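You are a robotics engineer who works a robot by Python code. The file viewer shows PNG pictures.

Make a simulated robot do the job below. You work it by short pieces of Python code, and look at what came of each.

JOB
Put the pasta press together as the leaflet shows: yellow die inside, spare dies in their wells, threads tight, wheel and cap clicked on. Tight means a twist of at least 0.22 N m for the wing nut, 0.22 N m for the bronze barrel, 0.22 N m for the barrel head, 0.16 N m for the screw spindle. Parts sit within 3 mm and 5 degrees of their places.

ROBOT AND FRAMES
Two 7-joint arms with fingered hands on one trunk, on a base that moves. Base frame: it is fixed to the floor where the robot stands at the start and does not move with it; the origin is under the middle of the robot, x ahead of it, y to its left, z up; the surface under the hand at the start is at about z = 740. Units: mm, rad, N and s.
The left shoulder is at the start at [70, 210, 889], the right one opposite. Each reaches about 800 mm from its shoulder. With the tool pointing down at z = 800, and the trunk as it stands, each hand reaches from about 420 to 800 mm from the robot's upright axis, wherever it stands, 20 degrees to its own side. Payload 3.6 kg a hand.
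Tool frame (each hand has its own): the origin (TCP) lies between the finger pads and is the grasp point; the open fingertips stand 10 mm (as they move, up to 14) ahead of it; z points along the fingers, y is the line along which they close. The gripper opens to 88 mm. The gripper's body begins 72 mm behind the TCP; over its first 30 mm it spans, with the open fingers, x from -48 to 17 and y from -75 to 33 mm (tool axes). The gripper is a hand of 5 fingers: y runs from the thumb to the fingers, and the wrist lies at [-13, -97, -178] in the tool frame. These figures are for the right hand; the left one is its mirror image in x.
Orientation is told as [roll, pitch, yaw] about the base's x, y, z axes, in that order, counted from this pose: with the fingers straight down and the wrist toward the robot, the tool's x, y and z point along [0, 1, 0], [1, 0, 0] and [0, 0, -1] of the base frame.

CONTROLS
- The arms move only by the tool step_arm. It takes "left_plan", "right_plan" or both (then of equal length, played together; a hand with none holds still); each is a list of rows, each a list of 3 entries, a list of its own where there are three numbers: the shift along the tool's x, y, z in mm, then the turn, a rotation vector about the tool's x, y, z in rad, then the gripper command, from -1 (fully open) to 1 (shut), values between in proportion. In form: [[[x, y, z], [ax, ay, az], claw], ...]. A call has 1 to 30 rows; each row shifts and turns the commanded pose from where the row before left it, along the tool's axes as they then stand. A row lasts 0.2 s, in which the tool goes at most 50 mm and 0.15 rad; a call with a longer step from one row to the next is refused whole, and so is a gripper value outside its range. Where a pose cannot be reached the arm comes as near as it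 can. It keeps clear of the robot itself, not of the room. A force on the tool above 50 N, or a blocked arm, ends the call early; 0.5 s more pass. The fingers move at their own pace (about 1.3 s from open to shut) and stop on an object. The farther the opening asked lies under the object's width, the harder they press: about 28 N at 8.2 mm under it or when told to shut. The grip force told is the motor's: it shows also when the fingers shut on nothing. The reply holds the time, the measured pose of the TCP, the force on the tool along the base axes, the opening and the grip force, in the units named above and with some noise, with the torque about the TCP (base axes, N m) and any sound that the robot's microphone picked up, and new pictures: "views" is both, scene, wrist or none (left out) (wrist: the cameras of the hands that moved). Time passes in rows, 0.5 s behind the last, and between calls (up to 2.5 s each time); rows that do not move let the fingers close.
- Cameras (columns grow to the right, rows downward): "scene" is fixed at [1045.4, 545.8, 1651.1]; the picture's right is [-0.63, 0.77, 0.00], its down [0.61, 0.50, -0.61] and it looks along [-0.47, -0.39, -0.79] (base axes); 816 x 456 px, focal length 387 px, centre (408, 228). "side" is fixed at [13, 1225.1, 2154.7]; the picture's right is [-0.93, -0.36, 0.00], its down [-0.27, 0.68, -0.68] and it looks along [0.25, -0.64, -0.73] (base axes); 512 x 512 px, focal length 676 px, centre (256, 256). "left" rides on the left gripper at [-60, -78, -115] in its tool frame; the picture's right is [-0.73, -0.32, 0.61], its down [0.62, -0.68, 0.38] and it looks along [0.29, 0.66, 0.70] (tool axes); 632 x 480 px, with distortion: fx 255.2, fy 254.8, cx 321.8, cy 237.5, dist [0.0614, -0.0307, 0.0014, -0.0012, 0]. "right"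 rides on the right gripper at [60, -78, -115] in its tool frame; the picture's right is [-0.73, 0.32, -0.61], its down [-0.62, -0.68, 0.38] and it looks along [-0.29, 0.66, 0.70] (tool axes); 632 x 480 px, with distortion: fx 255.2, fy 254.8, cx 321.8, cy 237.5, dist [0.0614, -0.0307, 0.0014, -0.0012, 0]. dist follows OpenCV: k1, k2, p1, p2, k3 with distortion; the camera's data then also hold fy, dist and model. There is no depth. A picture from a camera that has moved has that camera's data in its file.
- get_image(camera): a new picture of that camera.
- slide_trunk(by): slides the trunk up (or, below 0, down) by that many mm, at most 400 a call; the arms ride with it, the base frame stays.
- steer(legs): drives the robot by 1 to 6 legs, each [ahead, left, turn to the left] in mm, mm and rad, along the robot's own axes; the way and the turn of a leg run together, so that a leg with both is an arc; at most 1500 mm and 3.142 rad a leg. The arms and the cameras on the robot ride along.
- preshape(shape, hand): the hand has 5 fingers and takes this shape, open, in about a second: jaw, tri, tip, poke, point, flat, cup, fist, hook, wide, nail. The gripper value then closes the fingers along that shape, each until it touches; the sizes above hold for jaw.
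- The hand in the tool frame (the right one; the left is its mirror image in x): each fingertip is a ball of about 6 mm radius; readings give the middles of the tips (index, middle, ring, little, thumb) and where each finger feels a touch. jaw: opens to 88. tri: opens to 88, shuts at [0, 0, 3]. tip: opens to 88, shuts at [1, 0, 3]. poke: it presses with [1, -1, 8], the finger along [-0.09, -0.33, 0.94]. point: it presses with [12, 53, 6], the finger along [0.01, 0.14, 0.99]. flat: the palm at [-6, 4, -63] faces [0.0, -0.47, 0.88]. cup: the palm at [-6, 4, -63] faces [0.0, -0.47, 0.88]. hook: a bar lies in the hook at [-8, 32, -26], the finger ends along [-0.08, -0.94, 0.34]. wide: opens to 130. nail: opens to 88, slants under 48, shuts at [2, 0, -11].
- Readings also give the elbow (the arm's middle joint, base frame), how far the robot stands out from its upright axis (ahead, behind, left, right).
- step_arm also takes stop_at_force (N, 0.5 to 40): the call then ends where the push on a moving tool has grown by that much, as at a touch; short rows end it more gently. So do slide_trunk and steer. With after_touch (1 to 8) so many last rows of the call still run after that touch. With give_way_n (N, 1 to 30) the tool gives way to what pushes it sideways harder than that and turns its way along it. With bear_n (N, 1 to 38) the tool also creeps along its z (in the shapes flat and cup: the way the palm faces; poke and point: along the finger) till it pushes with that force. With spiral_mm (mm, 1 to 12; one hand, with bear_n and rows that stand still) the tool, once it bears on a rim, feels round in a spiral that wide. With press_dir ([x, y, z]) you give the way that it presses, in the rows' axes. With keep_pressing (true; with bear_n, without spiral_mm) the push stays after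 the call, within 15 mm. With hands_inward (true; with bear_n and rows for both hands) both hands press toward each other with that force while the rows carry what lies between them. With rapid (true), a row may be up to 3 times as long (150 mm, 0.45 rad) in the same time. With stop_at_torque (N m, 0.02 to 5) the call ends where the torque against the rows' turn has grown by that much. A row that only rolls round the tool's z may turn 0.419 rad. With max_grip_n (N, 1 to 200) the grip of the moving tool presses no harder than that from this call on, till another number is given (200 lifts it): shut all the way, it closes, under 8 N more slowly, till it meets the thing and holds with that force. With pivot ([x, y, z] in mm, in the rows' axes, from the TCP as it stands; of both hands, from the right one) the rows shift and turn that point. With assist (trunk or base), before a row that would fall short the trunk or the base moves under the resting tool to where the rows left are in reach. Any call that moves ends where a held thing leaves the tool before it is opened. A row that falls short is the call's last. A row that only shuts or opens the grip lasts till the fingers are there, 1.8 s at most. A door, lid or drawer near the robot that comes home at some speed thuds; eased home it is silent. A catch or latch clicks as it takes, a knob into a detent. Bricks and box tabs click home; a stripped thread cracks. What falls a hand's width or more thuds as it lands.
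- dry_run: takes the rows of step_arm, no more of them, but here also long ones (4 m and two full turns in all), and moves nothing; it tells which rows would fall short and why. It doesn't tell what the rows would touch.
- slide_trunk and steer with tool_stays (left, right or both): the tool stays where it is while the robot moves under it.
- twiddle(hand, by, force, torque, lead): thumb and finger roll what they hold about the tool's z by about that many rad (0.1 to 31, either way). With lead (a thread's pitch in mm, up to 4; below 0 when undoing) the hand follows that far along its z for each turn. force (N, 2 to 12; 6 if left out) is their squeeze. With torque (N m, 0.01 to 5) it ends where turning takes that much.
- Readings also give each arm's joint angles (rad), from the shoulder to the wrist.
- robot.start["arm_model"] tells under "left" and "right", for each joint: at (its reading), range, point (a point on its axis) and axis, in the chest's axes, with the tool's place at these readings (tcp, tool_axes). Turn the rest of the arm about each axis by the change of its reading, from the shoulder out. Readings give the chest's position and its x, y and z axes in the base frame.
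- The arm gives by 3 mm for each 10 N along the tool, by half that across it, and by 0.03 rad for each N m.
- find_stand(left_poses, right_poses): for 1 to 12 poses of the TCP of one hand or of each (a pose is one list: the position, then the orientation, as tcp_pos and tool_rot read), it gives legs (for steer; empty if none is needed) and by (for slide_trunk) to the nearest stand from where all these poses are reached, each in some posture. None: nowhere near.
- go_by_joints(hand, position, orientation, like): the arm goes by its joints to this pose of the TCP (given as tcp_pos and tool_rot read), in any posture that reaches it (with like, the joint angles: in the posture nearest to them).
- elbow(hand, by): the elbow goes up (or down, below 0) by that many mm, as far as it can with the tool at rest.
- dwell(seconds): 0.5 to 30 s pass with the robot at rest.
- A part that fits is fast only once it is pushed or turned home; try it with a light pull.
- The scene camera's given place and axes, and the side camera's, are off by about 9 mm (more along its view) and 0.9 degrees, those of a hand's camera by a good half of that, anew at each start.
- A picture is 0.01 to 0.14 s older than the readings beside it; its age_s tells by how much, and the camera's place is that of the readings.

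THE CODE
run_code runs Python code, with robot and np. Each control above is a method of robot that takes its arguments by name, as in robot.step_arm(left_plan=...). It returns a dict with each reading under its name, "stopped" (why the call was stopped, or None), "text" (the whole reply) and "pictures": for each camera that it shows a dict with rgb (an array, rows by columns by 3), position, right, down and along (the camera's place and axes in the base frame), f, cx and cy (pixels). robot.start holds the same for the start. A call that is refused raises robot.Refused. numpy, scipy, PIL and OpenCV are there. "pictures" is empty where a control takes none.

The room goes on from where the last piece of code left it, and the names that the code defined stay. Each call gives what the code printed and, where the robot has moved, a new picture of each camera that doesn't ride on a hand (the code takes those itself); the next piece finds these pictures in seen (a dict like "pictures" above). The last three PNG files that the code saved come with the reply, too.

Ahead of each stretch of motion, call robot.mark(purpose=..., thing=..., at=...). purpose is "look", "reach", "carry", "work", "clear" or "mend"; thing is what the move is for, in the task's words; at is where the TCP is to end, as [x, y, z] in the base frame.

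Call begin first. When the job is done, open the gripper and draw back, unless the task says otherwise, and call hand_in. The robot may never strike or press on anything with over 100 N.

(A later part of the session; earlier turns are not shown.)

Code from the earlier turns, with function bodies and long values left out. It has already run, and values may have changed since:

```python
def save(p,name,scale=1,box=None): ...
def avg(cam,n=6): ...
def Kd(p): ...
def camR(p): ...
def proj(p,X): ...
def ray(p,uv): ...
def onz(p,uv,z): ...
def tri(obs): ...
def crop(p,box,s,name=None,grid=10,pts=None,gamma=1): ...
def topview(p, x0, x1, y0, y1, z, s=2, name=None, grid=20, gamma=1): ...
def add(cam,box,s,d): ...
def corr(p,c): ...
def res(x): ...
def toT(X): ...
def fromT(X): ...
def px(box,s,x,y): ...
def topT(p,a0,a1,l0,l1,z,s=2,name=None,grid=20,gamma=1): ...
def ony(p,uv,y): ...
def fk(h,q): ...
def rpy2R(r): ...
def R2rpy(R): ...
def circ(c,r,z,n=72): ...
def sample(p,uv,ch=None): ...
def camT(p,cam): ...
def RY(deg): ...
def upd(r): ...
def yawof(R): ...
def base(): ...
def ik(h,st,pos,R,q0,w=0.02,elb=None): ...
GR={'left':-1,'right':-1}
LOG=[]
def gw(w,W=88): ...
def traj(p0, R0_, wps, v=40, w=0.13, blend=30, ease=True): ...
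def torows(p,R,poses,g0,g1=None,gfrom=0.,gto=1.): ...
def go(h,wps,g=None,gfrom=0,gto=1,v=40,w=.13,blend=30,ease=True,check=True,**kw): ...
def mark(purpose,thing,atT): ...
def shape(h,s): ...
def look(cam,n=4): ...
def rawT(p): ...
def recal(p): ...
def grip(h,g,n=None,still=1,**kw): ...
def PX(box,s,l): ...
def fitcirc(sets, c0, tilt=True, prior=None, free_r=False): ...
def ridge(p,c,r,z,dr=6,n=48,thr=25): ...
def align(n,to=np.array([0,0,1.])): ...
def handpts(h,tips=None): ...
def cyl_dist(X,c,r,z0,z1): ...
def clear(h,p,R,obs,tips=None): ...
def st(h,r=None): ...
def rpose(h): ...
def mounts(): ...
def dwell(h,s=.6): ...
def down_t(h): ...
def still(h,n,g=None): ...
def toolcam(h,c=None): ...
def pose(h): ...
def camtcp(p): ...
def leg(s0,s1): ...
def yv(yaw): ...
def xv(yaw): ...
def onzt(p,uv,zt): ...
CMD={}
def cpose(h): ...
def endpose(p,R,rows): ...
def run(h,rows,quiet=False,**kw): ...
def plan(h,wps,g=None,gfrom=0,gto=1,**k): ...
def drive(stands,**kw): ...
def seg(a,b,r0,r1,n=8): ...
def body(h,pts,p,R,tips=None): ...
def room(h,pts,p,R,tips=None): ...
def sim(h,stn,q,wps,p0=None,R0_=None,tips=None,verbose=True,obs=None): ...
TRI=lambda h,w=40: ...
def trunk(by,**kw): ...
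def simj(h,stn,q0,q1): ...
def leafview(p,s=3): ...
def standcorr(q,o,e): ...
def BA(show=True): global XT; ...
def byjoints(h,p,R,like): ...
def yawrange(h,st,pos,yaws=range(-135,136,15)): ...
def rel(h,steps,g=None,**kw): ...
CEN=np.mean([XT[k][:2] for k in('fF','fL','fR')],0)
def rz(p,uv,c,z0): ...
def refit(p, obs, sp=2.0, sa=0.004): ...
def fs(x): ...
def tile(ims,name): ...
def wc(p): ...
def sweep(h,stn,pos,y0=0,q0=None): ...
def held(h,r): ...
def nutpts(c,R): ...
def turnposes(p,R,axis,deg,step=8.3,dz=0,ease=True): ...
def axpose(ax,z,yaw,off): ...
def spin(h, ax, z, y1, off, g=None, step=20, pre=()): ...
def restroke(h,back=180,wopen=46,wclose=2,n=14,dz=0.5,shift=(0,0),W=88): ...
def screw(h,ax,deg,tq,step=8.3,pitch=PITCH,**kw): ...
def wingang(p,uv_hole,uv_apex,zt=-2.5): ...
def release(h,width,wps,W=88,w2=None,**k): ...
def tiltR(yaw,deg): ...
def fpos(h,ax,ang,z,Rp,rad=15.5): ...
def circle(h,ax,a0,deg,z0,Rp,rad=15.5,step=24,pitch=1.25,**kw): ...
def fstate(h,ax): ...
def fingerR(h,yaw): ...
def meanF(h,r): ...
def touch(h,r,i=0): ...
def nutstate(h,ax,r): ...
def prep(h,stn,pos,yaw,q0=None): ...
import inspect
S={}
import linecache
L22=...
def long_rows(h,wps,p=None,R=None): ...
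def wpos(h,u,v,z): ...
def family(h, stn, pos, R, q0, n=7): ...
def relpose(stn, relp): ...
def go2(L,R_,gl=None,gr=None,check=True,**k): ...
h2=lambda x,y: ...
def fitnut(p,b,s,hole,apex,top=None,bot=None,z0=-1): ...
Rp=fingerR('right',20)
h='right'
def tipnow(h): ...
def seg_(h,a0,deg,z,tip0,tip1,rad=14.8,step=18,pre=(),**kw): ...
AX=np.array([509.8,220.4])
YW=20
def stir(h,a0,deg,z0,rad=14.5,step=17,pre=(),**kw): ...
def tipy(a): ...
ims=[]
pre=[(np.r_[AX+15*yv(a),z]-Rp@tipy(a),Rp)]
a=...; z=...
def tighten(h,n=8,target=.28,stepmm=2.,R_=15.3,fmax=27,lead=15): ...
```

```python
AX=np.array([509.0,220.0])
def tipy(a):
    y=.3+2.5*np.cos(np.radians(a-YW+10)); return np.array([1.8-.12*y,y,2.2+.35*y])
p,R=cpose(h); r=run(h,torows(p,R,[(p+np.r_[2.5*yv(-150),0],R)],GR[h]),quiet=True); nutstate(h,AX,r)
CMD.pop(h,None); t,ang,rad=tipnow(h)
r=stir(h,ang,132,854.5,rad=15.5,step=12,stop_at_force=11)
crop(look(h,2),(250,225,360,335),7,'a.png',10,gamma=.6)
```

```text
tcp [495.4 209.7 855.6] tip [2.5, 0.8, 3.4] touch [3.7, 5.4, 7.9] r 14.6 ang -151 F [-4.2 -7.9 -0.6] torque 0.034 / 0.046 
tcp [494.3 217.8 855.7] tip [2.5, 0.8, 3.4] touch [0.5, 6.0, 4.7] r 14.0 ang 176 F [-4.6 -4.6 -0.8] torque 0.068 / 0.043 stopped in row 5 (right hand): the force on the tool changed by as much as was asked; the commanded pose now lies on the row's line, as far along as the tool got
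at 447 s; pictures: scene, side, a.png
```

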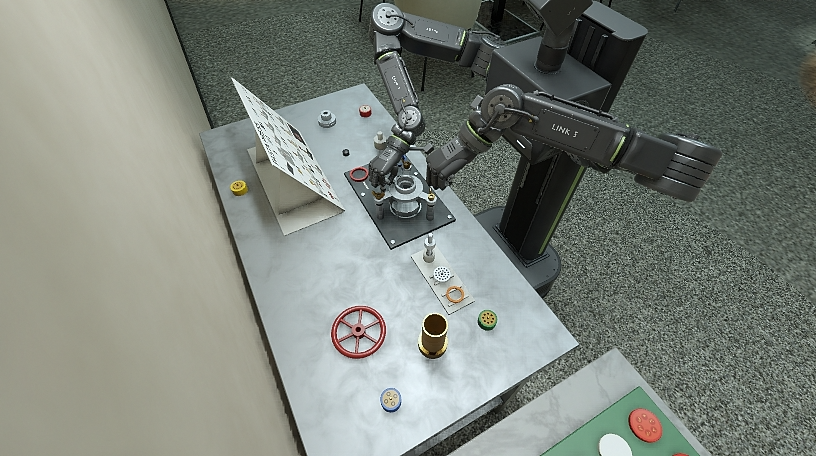

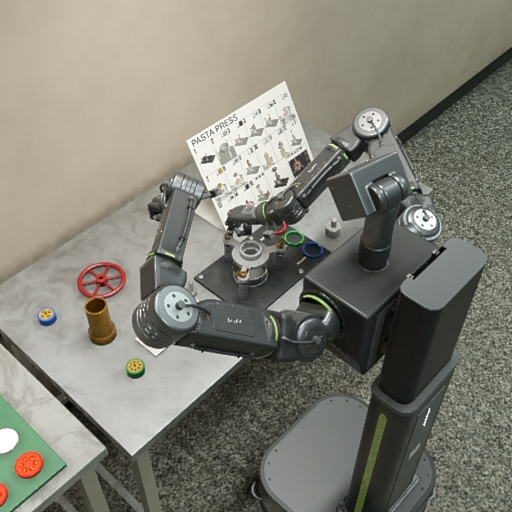

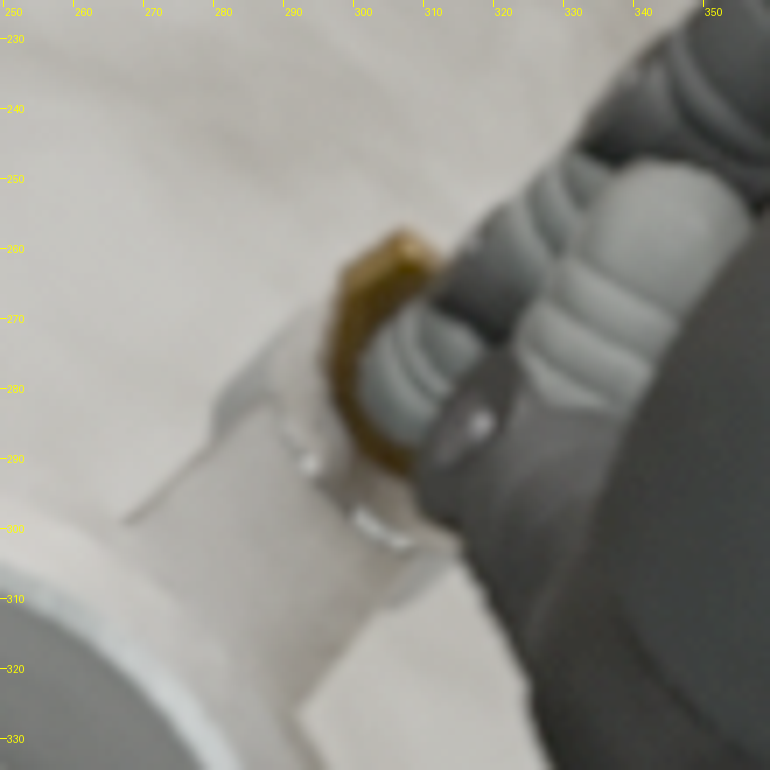

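```python
p,R=cpose(h); r=run(h,torows(p,R,[(p+np.r_[1.2*yv(150),1.0],R)],GR[h]),quiet=True)
r=tighten(h,7,R_=15.0,lead=15)
crop(look(h,2),(250,225,360,335),7,'a.png',10,gamma=.6)
```

```text
tcp [494.5 218.7 856.8] tip [2.5, 0.8, 3.4] touch [4.4, 6.1, 3.6] r 13.8 ang 172 F [-5.4 -9.4 -0.8] torque 0.089 / 0.119 
tcp [494.6 218.6 857. ] tip [2.5, 0.8, 3.4] touch [4.2, 7.0, 3.2] r 13.7 ang 172 F [ -4.8 -13.4  -0.4] torque 0.157 / 0.143 
tcp [494.4 219.8 856.2] tip [2.6, -0.1, 3.2] touch [4.7, 6.8, 3.1] r 14.9 ang 169 F [ -4.9 -15.9  -2.1] torque 0.170 / 0.180 
tcp [495.1 222.2 857. ] tip [2.2, -1.3, 1.5] touch [5.4, 6.1, 2.9] r 16.0 ang 165 F [ -6.4 -15.9  -0.2] torque 0.195 / 0.214 
tcp [496.1 224.3 857.2] tip [1.5, -1.9, 2.5] touch [5.0, 4.0, 2.3] r 15.5 ang 159 F [ -7.2 -16.    0. ] torque 0.238 / 0.244 
tcp [496.9 224.2 857. ] tip [2.5, -2.8, 1.1] touch [4.3, 3.0, 1.7] r 16.3 ang 159 F [ -7.7 -15.7  -0.3] torque 0.242 / 0.237 
tcp [499.1 226.6 856.9] tip [3.4, -4.4, 0.9] touch [5.8, 2.2, 1.9] r 17.1 ang 150 F [ -9.  -16.3  -0.4] torque 0.281 / 0.272
at 456 s; pictures: scene, side, a.png
```

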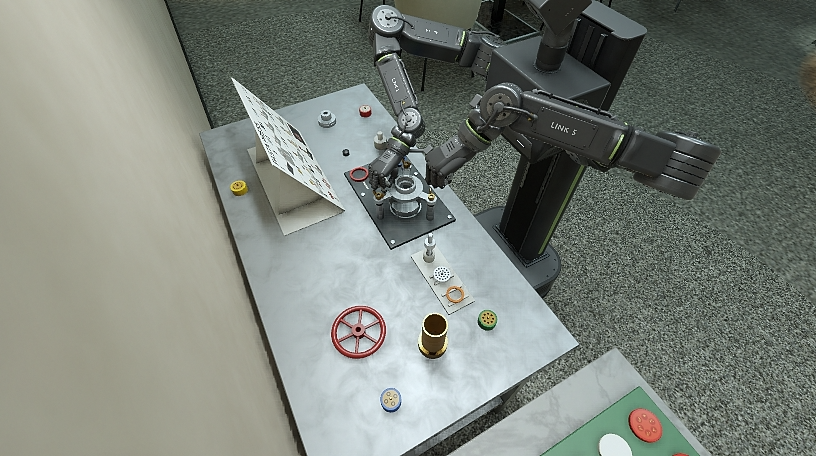

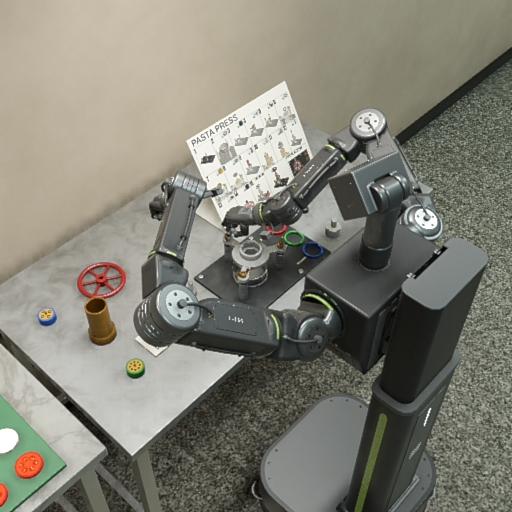

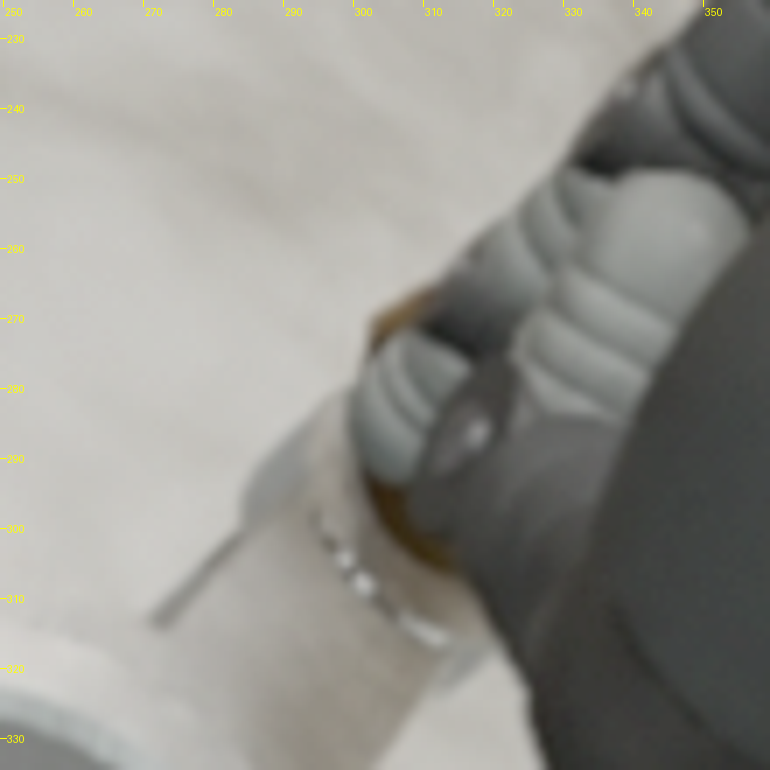

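```python
r=tighten(h,2,target=.295,stepmm=1.8,R_=15.0,lead=20)
t,ang,rad=tipnow(h)
mark('clear','wing nut',[430,0,1050])
p,R=cpose(h); d=-9*yv(ang-105)+1*yv(ang)
r=go(h,[(p+np.r_[d,0],R),(p+np.r_[d,45],R)],v=10,blend=3)
R32=look(h,6); crop(R32,(215,265,335,385),7,'a.png',10,gamma=.6)
for i in range(0,10):
    pass
```

```text
tcp [499.8 227.2 857.3] tip [3.5, -6.4, 0.4] touch [4.9, 0.3, 1.6] r 18.2 ang 152 F [-10.5 -16.   -1.8] torque 0.293 / 0.292 
right: p=[496.5 227.7 903.2] yaw=19.1 tilt=[16.1 11.4] w=0.0 gf=0.1 F=[ 0.5  1.4 -0.2] T=[-0.002, 0.032, -0.01] elb=[ 292. -110. 1151.] q=[2.035, 0.616, -2.11, 2.194, 0.597, -0.883, 1.766]
   >> None ['right zturn: [2.443, -6.283]']
at 459 s; pictures: scene, side, a.png
```

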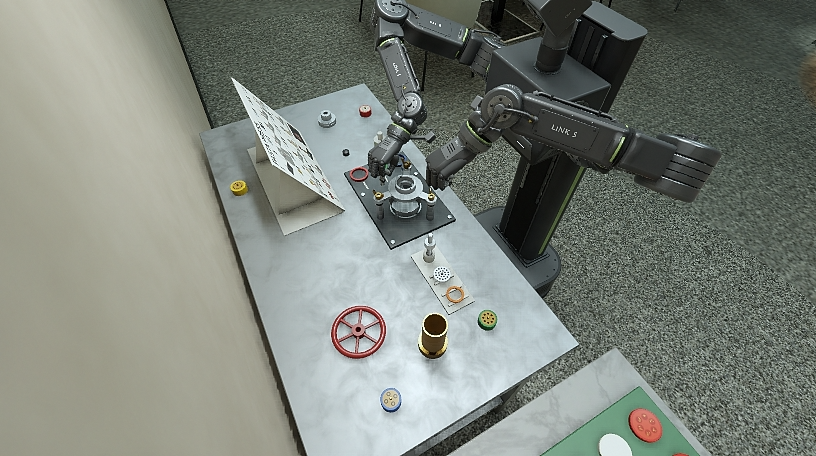

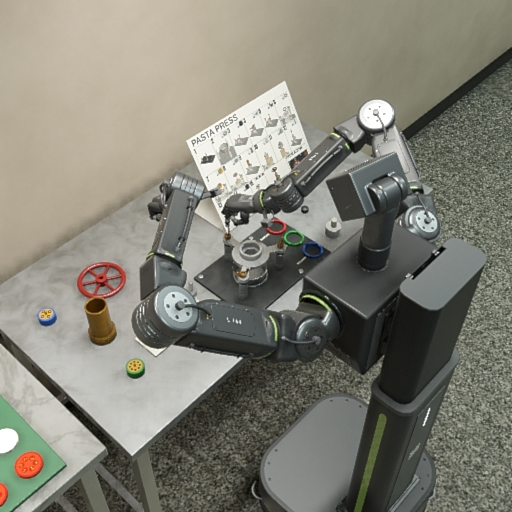

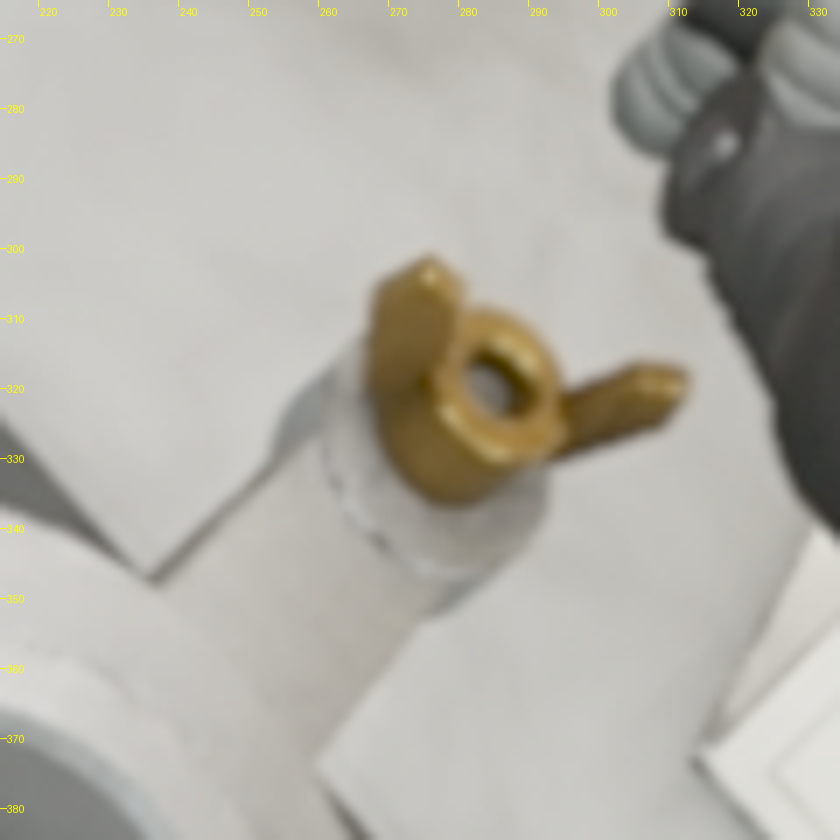

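```python
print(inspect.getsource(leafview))
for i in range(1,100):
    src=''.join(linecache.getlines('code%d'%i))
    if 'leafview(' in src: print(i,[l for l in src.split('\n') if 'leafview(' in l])
C0=np.array([669,-66,873.]); nrm=np.array([-260,0,151.]); nrm/=np.linalg.norm(nrm)
for i,p in enumerate(LOG):
    if p['cam'] in('left','right'):
        v=C0-p['position']; d=np.linalg.norm(v); ca=v@p['along']/d
        if ca>.6 and d<500 and (-v@nrm)/d>.4: print(i,p['cam'],p['t'],round(d),round(ca,2),round(-v@nrm/d,2))
```

```text
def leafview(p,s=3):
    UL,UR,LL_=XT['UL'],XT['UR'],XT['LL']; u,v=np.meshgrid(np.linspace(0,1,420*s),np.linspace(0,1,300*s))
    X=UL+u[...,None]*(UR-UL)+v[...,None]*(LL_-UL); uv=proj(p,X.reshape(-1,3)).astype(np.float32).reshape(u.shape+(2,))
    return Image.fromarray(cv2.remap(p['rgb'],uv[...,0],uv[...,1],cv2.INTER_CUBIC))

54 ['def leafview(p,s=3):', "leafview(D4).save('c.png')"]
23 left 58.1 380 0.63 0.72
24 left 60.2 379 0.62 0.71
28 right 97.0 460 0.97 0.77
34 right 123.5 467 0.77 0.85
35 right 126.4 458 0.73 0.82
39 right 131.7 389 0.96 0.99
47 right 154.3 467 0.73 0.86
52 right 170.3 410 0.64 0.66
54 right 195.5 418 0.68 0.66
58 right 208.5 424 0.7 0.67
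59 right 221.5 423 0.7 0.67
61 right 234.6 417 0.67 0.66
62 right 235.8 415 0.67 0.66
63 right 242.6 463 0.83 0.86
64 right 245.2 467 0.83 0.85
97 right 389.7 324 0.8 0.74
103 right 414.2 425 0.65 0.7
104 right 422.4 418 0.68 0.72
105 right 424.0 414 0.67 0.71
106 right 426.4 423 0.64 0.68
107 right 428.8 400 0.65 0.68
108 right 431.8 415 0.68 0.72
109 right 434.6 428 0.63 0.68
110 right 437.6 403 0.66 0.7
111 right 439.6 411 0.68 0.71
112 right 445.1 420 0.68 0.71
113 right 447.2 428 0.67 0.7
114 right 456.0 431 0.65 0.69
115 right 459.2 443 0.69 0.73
at 459 s; pictures: none, as the robot has not moved
```

```python
leafview(LOG[39],4).save('a.png'); leafview(LOG[97],4).save('b.png'); leafview(LOG[108],4).save('c.png')
```

```text
at 459 s; pictures: a.png, b.png, c.png
```

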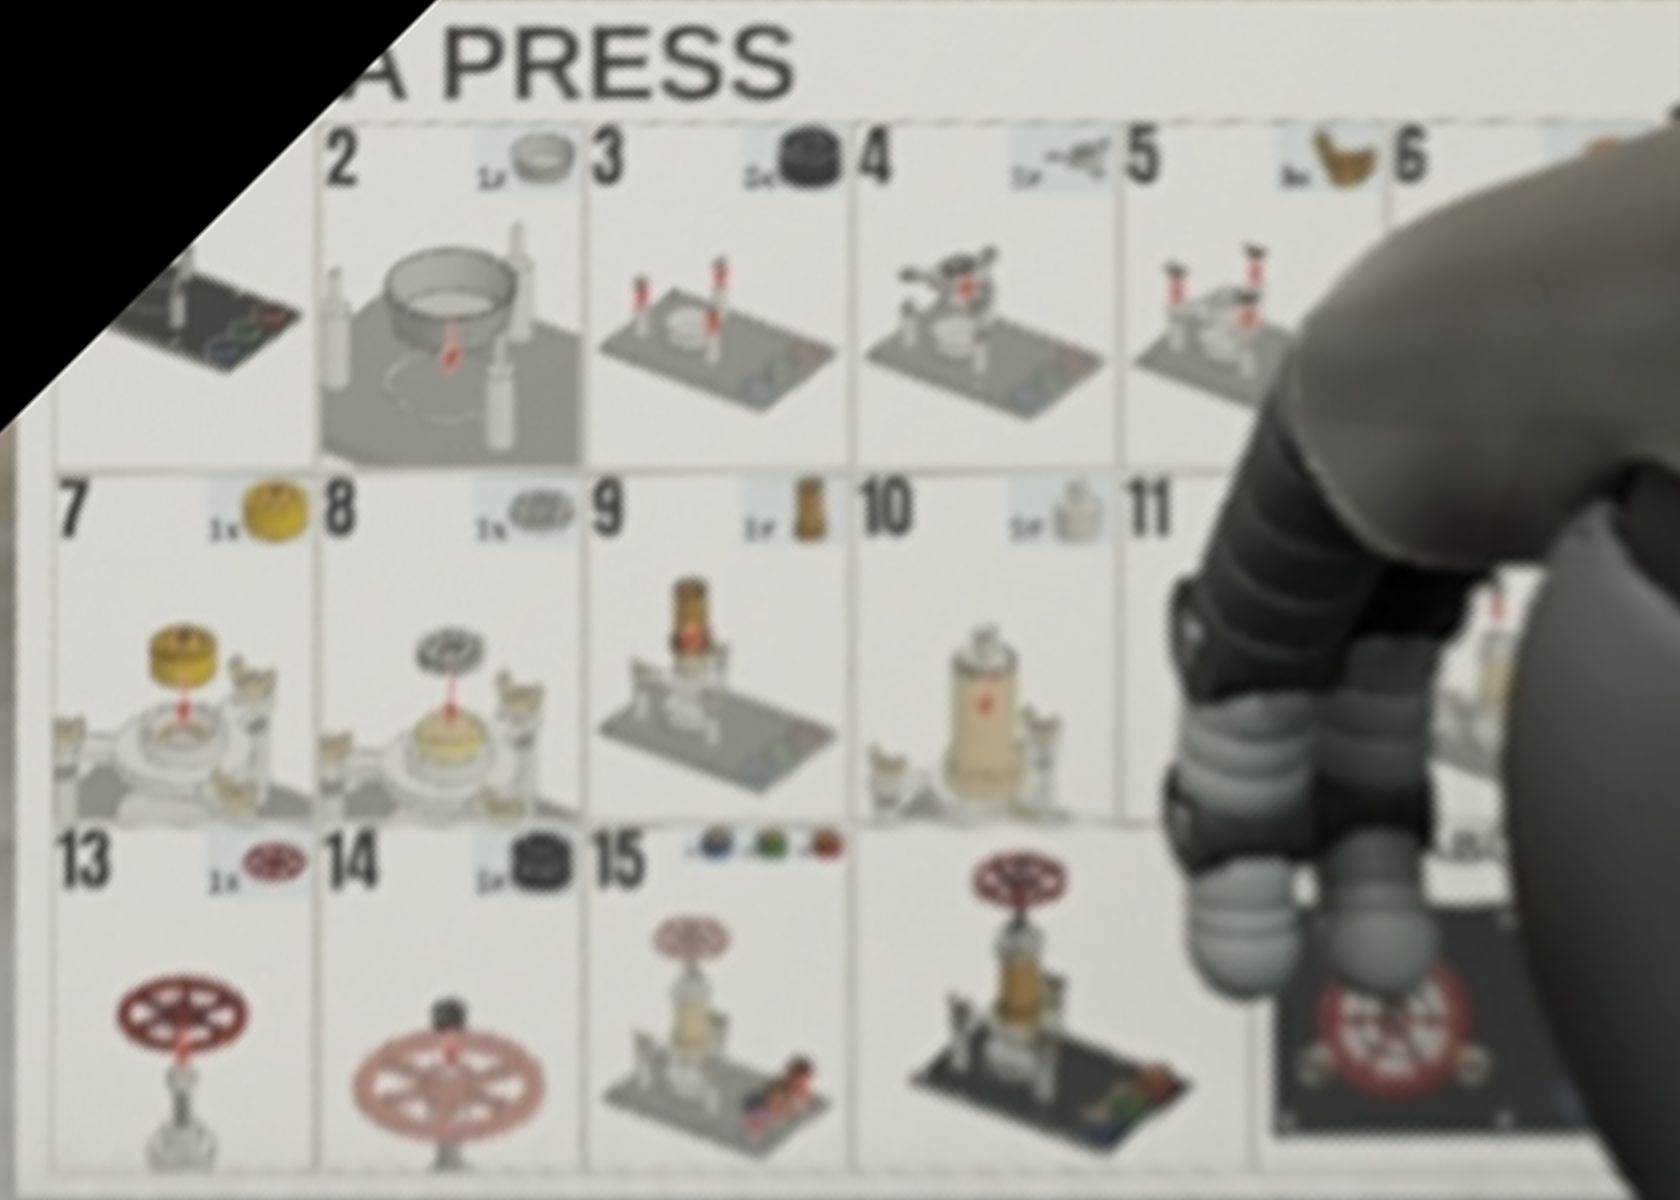

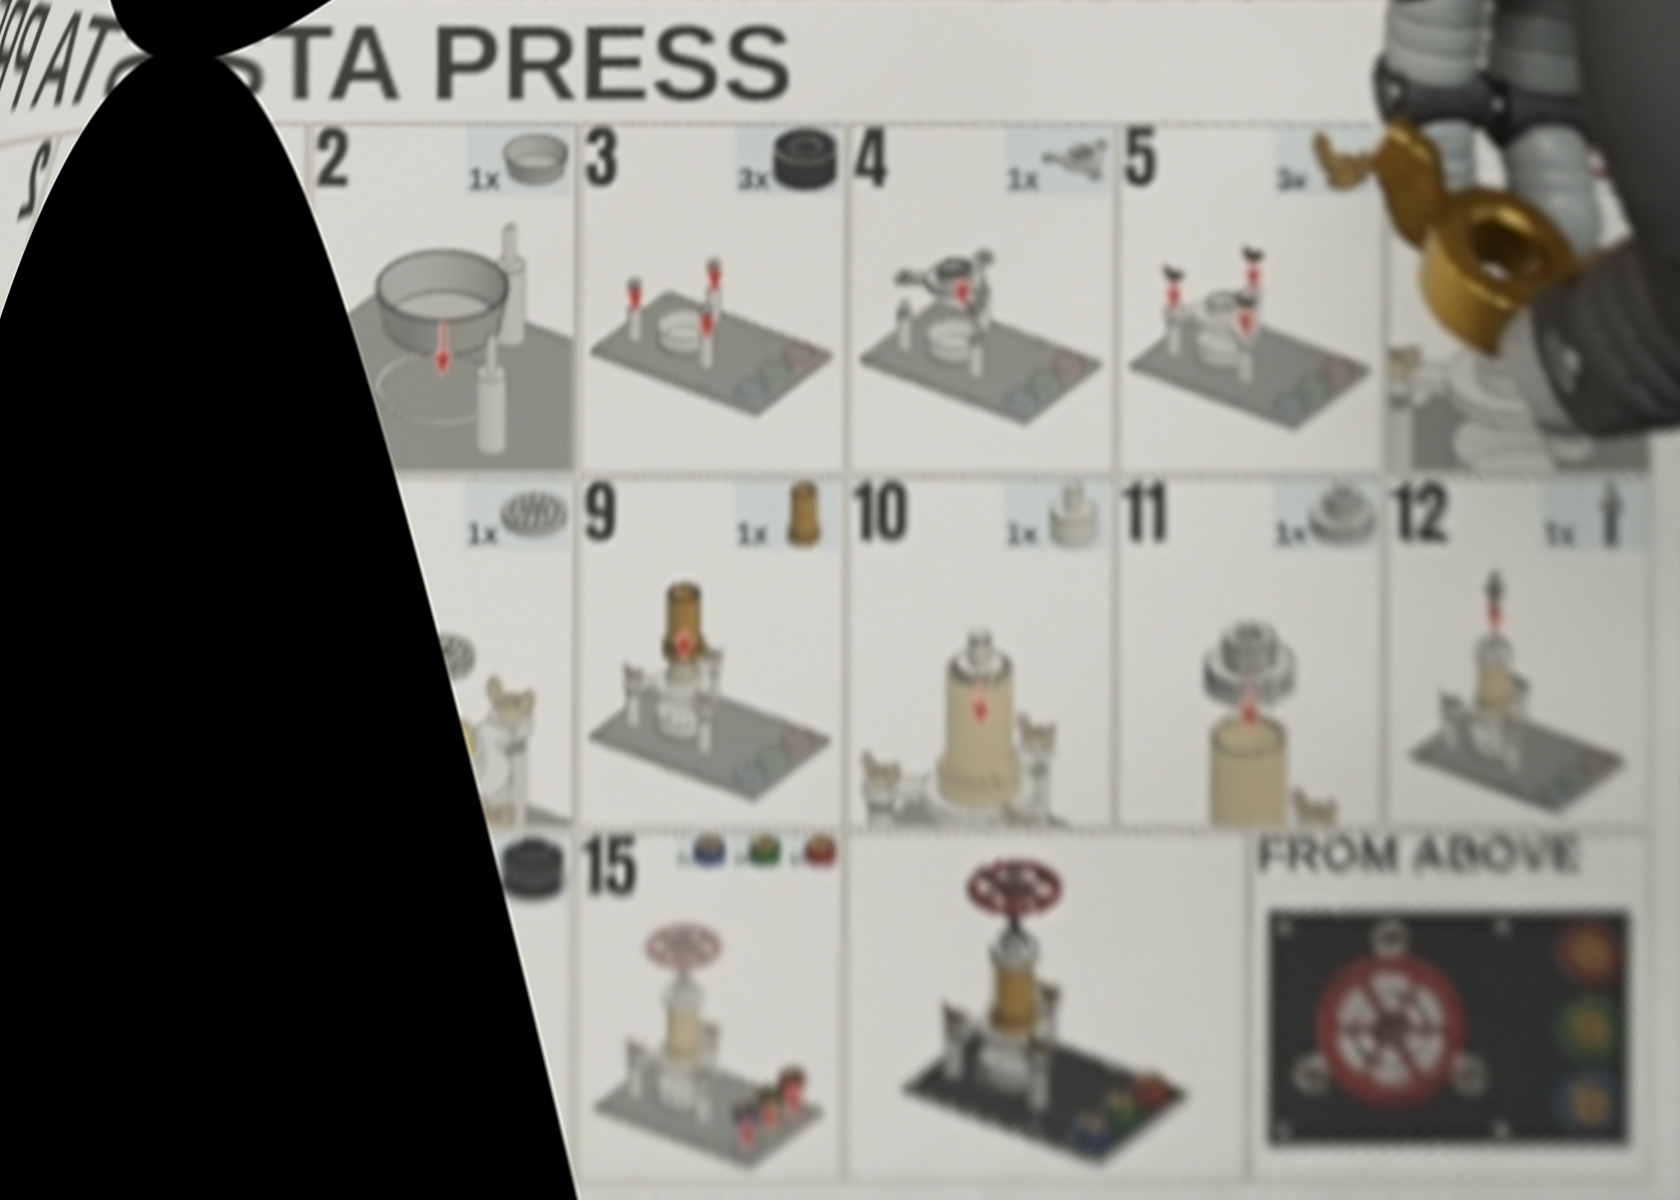

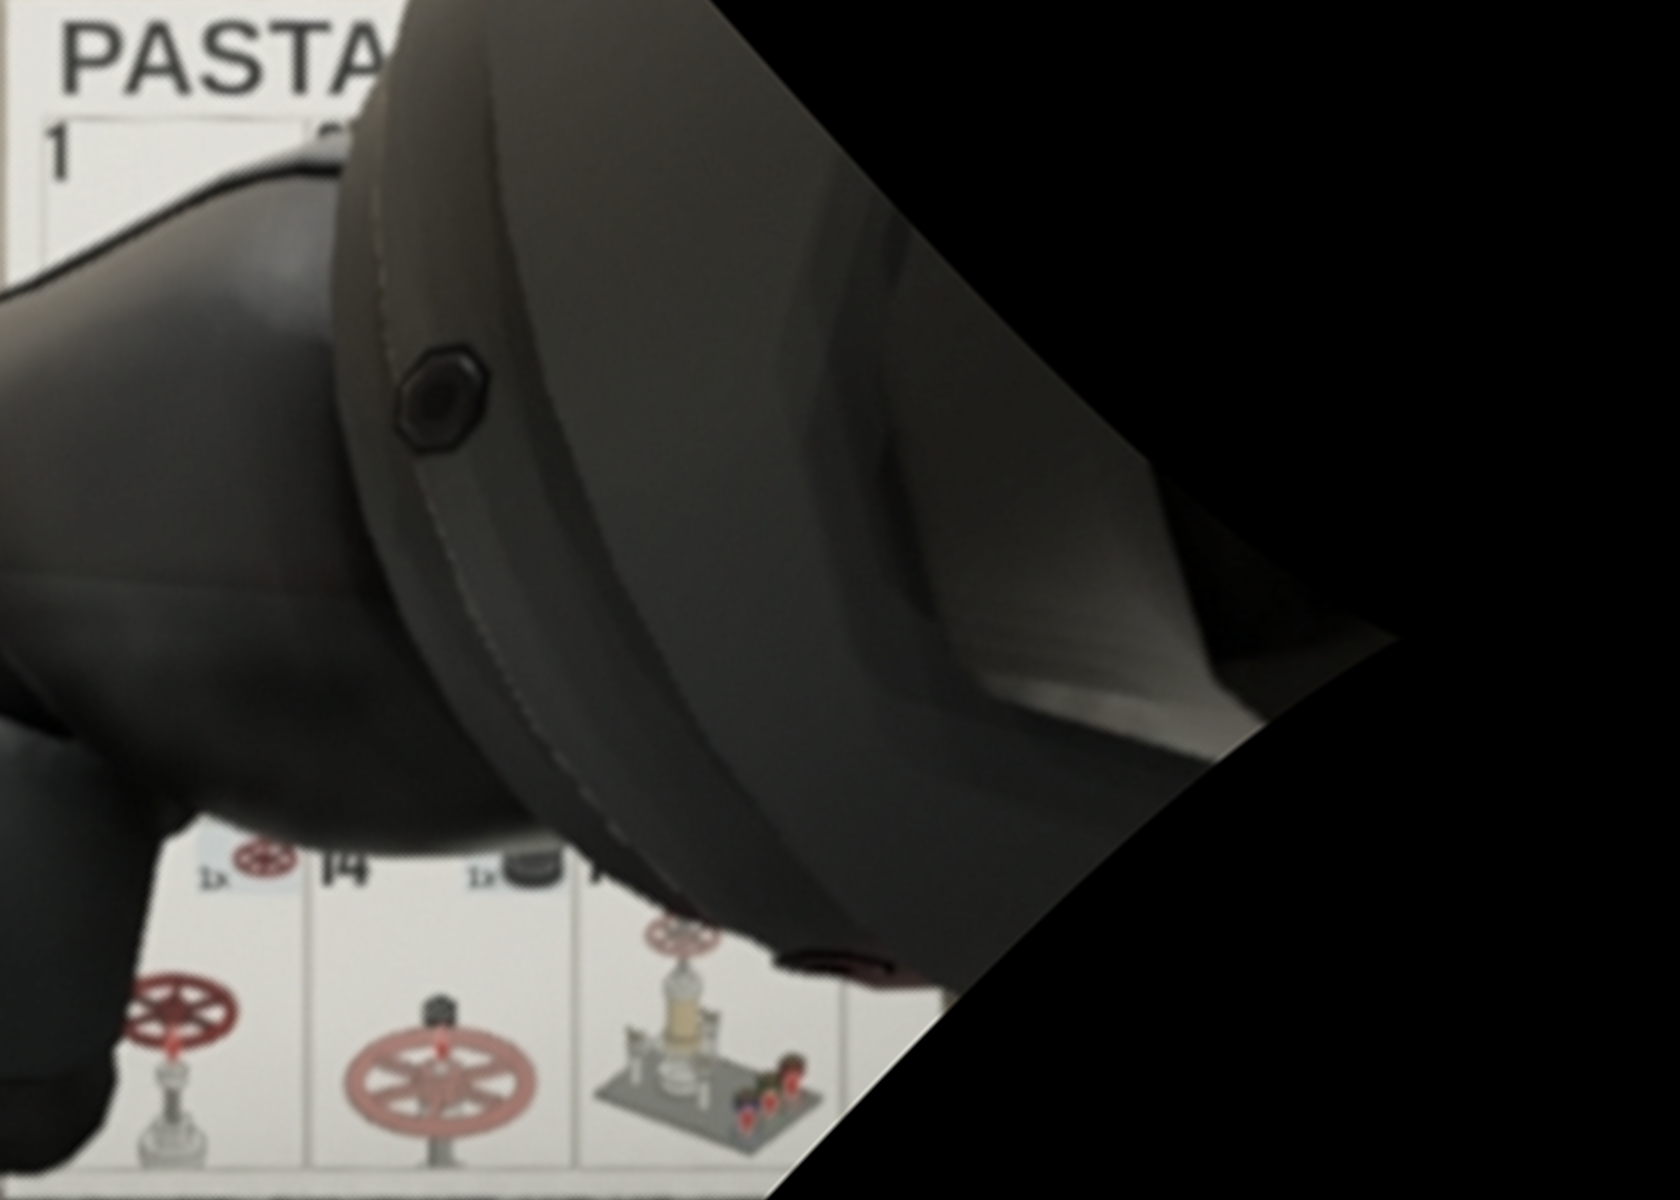

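```python
u=proj(R32,np.r_[CEN[:2],850])[0].astype(int); print(u,R32['position'])
bx=(max(u[0]-90,0),min(u[1]-90,300),u[0]+90,480)
crop(R32,bx,5,'a.png',10,gamma=1.2)
G=np.array([455,546,755.])
for i,p in enumerate(LOG):
    if p['cam'] in('left','right'):
        v=G-p['position']; d=np.linalg.norm(v); ca=v@p['along']/d
        if ca>.65 and d<380: print(i,p['cam'],p['t'],round(d),round(ca,2),p['position'].round(0))
print()
C_=np.r_[CEN[:2],850]
for i,p in enumerate(LOG):
    if p['cam'] in('left','right') and p['t']>170:
        v=C_-p['position']; d=np.linalg.norm(v); ca=v@p['along']/d
        if ca>.7 and d<260: print(i,p['cam'],p['t'],round(d),round(ca,2),'steep',round(np.degrees(np.arccos(-v[2]/d))),end=' | ')
```

```text
[186 427] [366.98 232.84 996.9 ]
0 left 3.8 317 0.99 [301. 341. 941.]
3 left 5.5 257 0.94 [288. 389. 870.]

52 right 170.3 126 0.78 steep 10 | 53 right 175.0 222 0.96 steep 56 | 54 right 195.5 124 0.81 steep 14 | 55 right 200.5 215 0.9 steep 54 | 58 right 208.5 129 0.8 steep 17 | 59 right 221.5 127 0.81 steep 16 | 60 right 229.0 223 0.92 steep 56 | 61 right 234.6 126 0.8 steep 13 | 62 right 235.8 126 0.79 steep 12 | 63 right 242.6 222 0.94 steep 40 | 64 right 245.2 210 0.93 steep 57 | 65 right 250.7 239 0.99 steep 62 | 66 right 252.9 246 1.0 steep 66 | 67 right 254.4 240 1.0 steep 66 | 68 right 261.4 257 0.99 steep 56 | 74 left 283.4 133 0.8 steep 12 | 75 left 285.4 123 0.8 steep 15 | 76 left 286.9 118 0.81 steep 15 | 77 left 293.3 196 0.86 steep 55 | 78 left 301.9 256 1.0 steep 59 | 79 left 308.2 240 0.99 steep 68 | 82 left 311.9 241 0.99 steep 68 | 83 left 318.6 224 0.99 steep 67 | 84 left 322.7 231 0.99 steep 68 | 85 left 324.9 239 1.0 steep 62 | 86 left 331.4 215 0.99 steep 66 | 87 left 335.8 239 0.98 steep 68 | 90 left 339.6 240 0.98 steep 68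 | 91 left 348.0 244 0.99 steep 69 | 98 right 394.8 196 0.93 steep 42 | 99 right 397.3 182 0.94 steep 41 | 100 right 398.6 179 0.93 steep 42 | 101 right 404.8 201 0.88 steep 49 | 102 right 406.7 201 0.88 steep 48 | 104 right 422.4 117 0.84 steep 29 | 105 right 424.0 112 0.82 steep 27 | 106 right 426.4 109 0.76 steep 25 | 108 right 431.8 115 0.84 steep 30 | 109 right 434.6 111 0.77 steep 27 | 110 right 437.6 107 0.76 steep 22 | 111 right 439.6 110 0.81 steep 27 | 112 right 445.1 114 0.84 steep 30 | 113 right 447.2 117 0.85 steep 31 | 114 right 456.0 116 0.82 steep 30 | 115 right 459.2 159 0.75 steep 22 |
at 459 s; pictures: a.png
```

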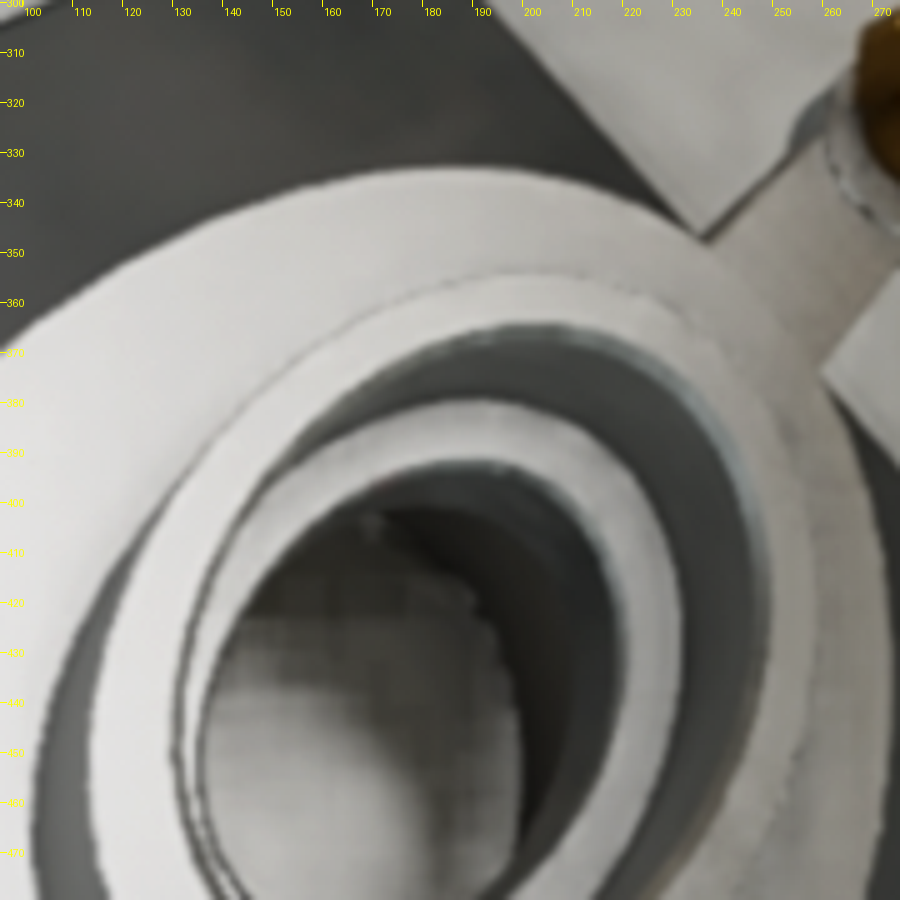

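```python
b=(96,300)
outer=PX(b,5,[(540,272),(430,292),(330,348),(240,420),(150,530),(105,630),(88,740),(95,850),(650,295),(760,395),(812,560),(812,700),(775,820)])
mouth=PX(b,5,[(540,322),(440,337),(330,410),(240,510),(188,620),(170,750),(190,850),(650,350),(735,440),(772,580),(765,690),(720,810)])
ledgeo=PX(b,5,[(475,398),(380,418),(300,460),(560,415),(640,480),(680,600),(675,720),(640,830)])
ledgei=PX(b,5,[(475,459),(390,475),(300,535),(230,630),(196,740),(205,830),(560,485),(612,560),(626,660),(605,770),(545,860)])
c1,_=fitcirc([(R32,outer,30,0)],[*CEN[:2],855],tilt=False,prior=.01,free_r=True)
print('mouth',rz(R32,mouth,c1,855)); print('ledge outer',rz(R32,ledgeo,c1,838)); print('ledge inner',rz(R32,ledgei,c1,838))
print('disc',rz(R32,PX(b,5,[(0,345),(150,245),(300,183),(460,167),(600,185),(870,560),(893,680),(878,850)]),c1,840))
c1b,_=fitcirc([(R32,outer,30,0),(R32,mouth,24.5,0)],[*CEN[:2],855],tilt=False,prior=.01,free_r=True)
u=proj(L22,G)[0].astype(int); print(u)
tile([crop(L22,(305,270,395,355),8,None,10),crop(LOG[3],tuple(int(x) for x in np.r_[proj(LOG[3],G)[0]-[45,45],proj(LOG[3],G)[0]+[45,40]]),8,None,10)],'a.png')
```

```text
centre [427.76 218.69 855.  ] tilt deg [-0. -0.] dr [0.53] rms 0.27
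mouth (array([ 25.4, 855.3]), np.float64(0.44))
ledge outer (array([ 24.9, 837.2]), np.float64(0.28))
ledge inner (array([ 19.2, 836.4]), np.float64(0.37))
disc (array([ 52.9, 833.1]), np.float64(1.54))
centre [427.88 218.76 855.  ] tilt deg [-0. -0.] dr [0.5  0.97] rms 0.24
[331 318]
at 459 s; pictures: a.png
```

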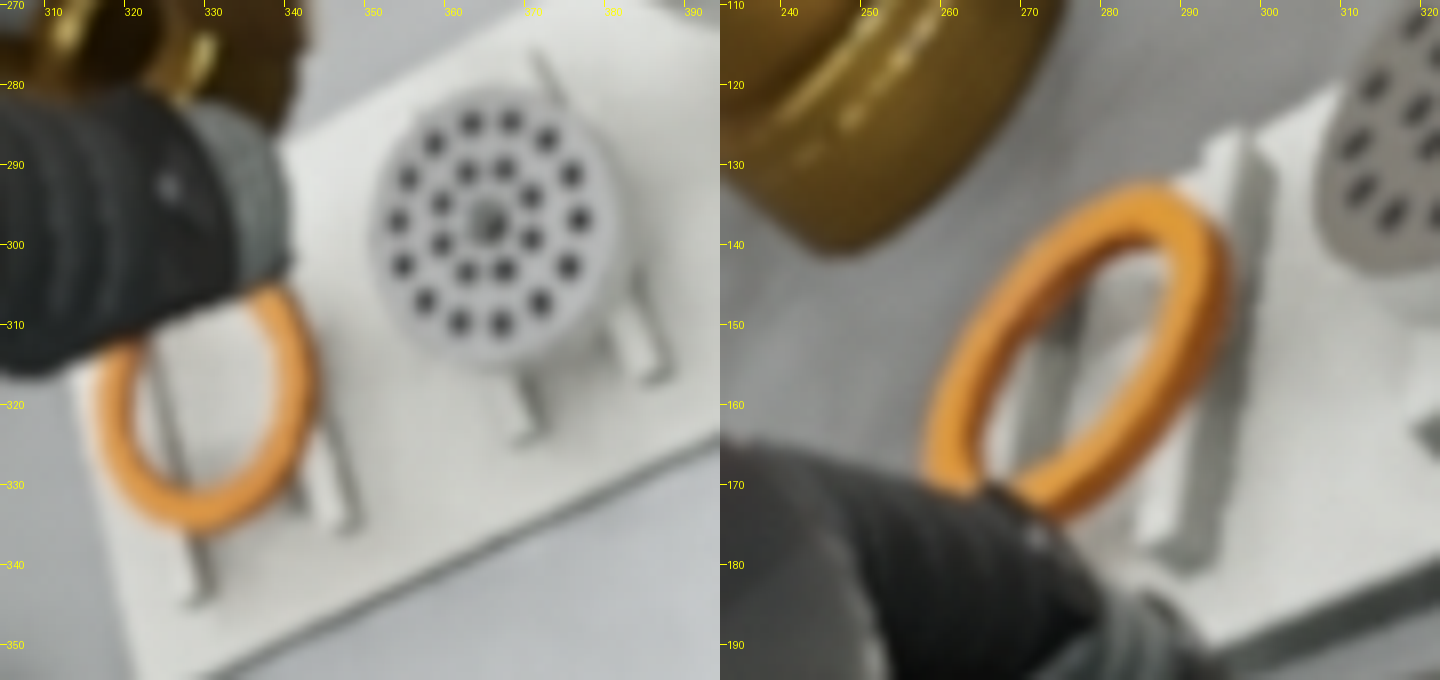

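```python
b=(305,270); b3=tuple(int(x) for x in proj(LOG[3],G)[0]-[45,45]); P3=lambda l:PX(b3,8,[(x-720,y) for x,y in l])
go_=PX(b,8,[(100,370),(97,430),(115,490),(160,528),(200,535),(255,515),(300,460),(318,390),(308,325),(285,290)])
gi=PX(b,8,[(135,370),(133,420),(150,470),(195,492),(245,470),(275,420),(278,360),(255,315)])
fitcirc([(L22,go_,23,-2.5),(L22,gi,18,-2.5)],[455,546,757],tilt=False,prior=.01,free_r=True)
print('rail ends',onz(L22,PX(b,8,[(190,597),(335,522),(527,430),(645,372),(535,55)]),752.5).round(1))
print(tri([(L22,px(b,8,335,522)),(LOG[3],P3([(1160,540)])[0])]))
so=PX(b,8,[(368,220),(385,150),(440,100),(500,86),(560,110),(605,170),(612,230),(590,310),(530,360),(470,372),(400,335)])
fitcirc([(L22,so,23,0)],[455,481,756],tilt=False,prior=.01,free_r=True)
P=np.vstack([circ([455,546],23,z,36) for z in (752.5,757)]+[circ([455,546],17.5,757,36)])
crop(LOG[3],(b3[0],b3[1],b3[0]+120,b3[1]+85),10,'a.png',10,proj(LOG[3],P))
u=proj(LOG[3],np.array([455,481,756.]))[0].astype(int); crop(LOG[3],(u[0]-45,u[1]-45,u[0]+45,u[1]+45),10,'b.png',10)
```

```text
centre [456.8  548.33 757.  ] tilt deg [ 0. -0.] dr [ 1.3  -1.36] rms 0.24
rail ends [[426.3 562.5 752.5]
 [426.8 530.8 752.5]
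 [426.6 492.2 752.5]
 [426.7 469.9 752.5]
 [483.2 466.8 752.5]]
(array([426.93, 531.98, 751.27]), [array([-0.2,  0.4]), array([ 0.5, -0.4])])
centre [458.87 485.57 756.  ] tilt deg [-0.  0.] dr [0.77] rms 0.35
at 459 s; pictures: a.png, b.png
```

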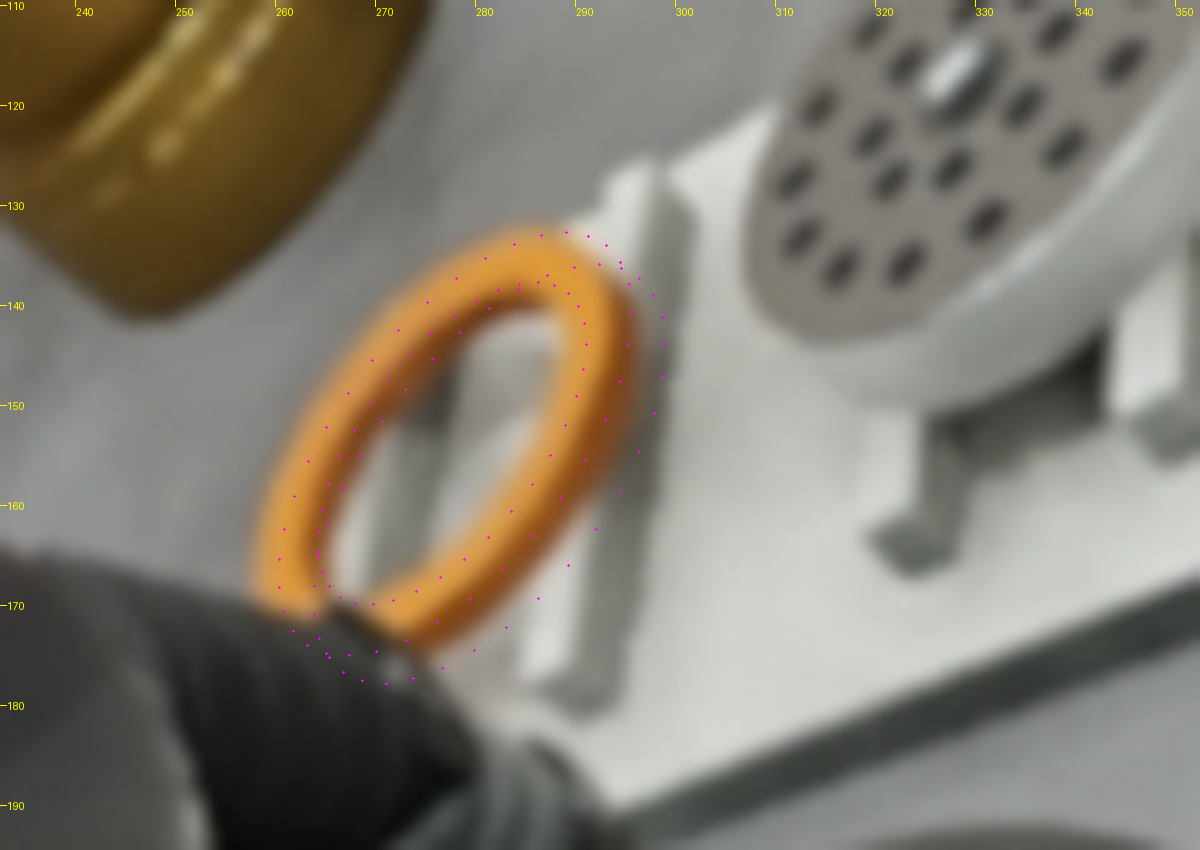

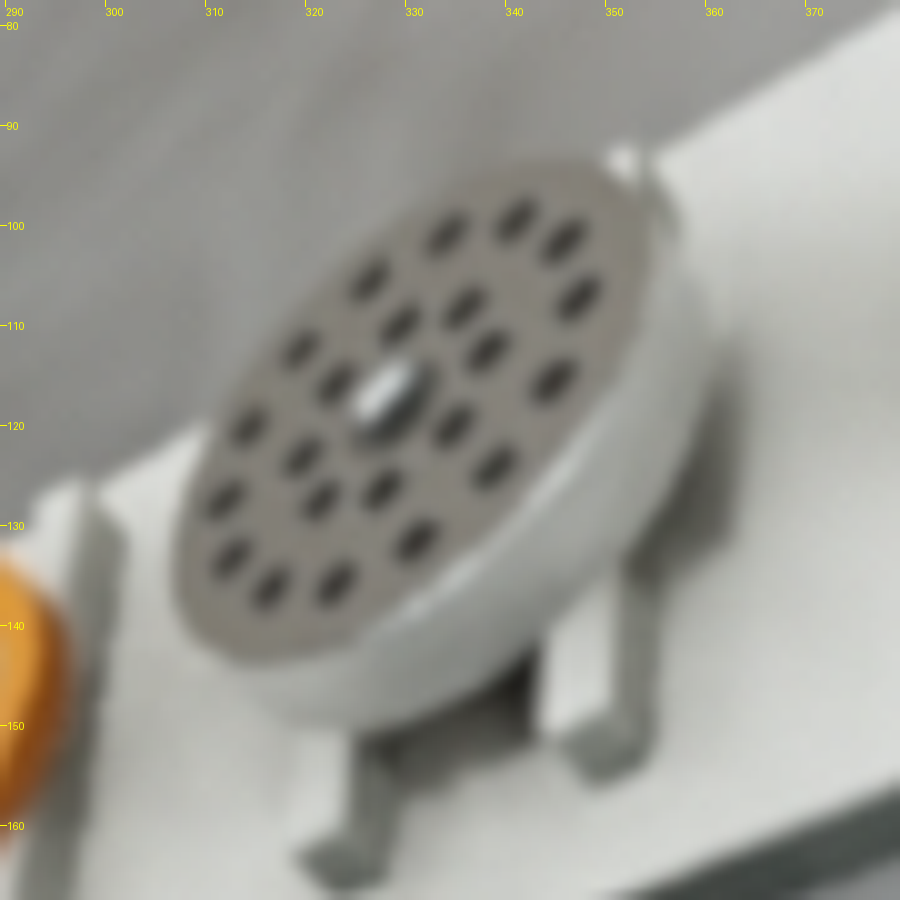

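```python
G=np.array([455.3,546.3]); shape('left','tri')
mark('reach','gasket',[*G,757])
CMD.pop('right',None); b0=base()
P_=relpose(b0,np.array([600,-415,1052.])); print(P_)
Wl=[([450,530,900],-3),([G[0]-1,G[1],795],0)]
sim('left',b0,np.array(S['left_joint angles']),Wl+[([*G,757],0)],tips=TRI('left',0))
r=go2(Wl,[([500,150,990],10),(P_,b0[2]-5)],gl=1.0,blend=50)
L31=look('left',6); crop(L31,(300,240,420,360),8,'a.png',10,proj(L31,circ(G,23.5,754.6,36)),gamma=.9); print(S['left_fingertips'])
```

```text
left: p=[ 460.6  442.9 1074.6] yaw=-12.3 tilt=[ 0.2 -0. ] w=79.5 gf=0.0 F=[ 0.9 -0.1 -0.3] T=[0.022, -0.002, -0.01] elb=[ 182.  697. 1212.] q=[2.602, 0.923, -2.107, 2.009, 1.765, -1.178, 0.82]
[[-6.0, 46.9, 2.8], [7.8, 44.6, 3.7], [20.7, -6.0, -46.2], [30.9, -7.4, -52.3], [-0.4, -46.6, 2.4]]
[ 576.94 -164.49 1052.  ]
ikerr 0.0 margin 0.08 | leaf hand/arm 392 469 | wall hand/arm 433 524 elbow [ 188.  749. 1079.] q [ 2.    1.21 -2.48  2.17  0.66 -0.81  1.41] end [  0.1 403.2 468.8 441.2 529.6]
left: p=[452.8 546.7 796.4] yaw=0.2 tilt=[-0.1 -0. ] w=0.1 gf=10.3 F=[ 0.9  0.1 -0.2] T=[0.013, -0.006, 0.0] elb=[ 163.  761. 1061.] q=[1.897, 1.326, -2.196, 2.227, 0.819, -0.949, 1.197]
   >> None ['left zturn: [2.443, -1.571]', 'right zturn: [1.047, -0.873]']
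right: p=[ 578.1 -164.7 1050.5] yaw=-5.7 tilt=[-0.2 -0.1] w=0.0 gf=0.1 F=[-0.5  0.5 -0.3] T=[-0.02, 0.024, -0.01] elb=[ 196. -197. 1163.] q=[2.318, 1.012, -2.11, 1.306, 1.698, -1.166, 0.332]
   >> None ['left zturn: [2.443, -1.571]', 'right zturn: [1.047, -0.873]']
[[-7.4, 1.6, 2.2], [7.7, 1.6, 3.5], [21.1, -5.3, -48.4], [30.0, -6.7, -53.8], [-0.6, -1.9, 2.8]]
at 465 s; pictures: scene, side, a.png
```

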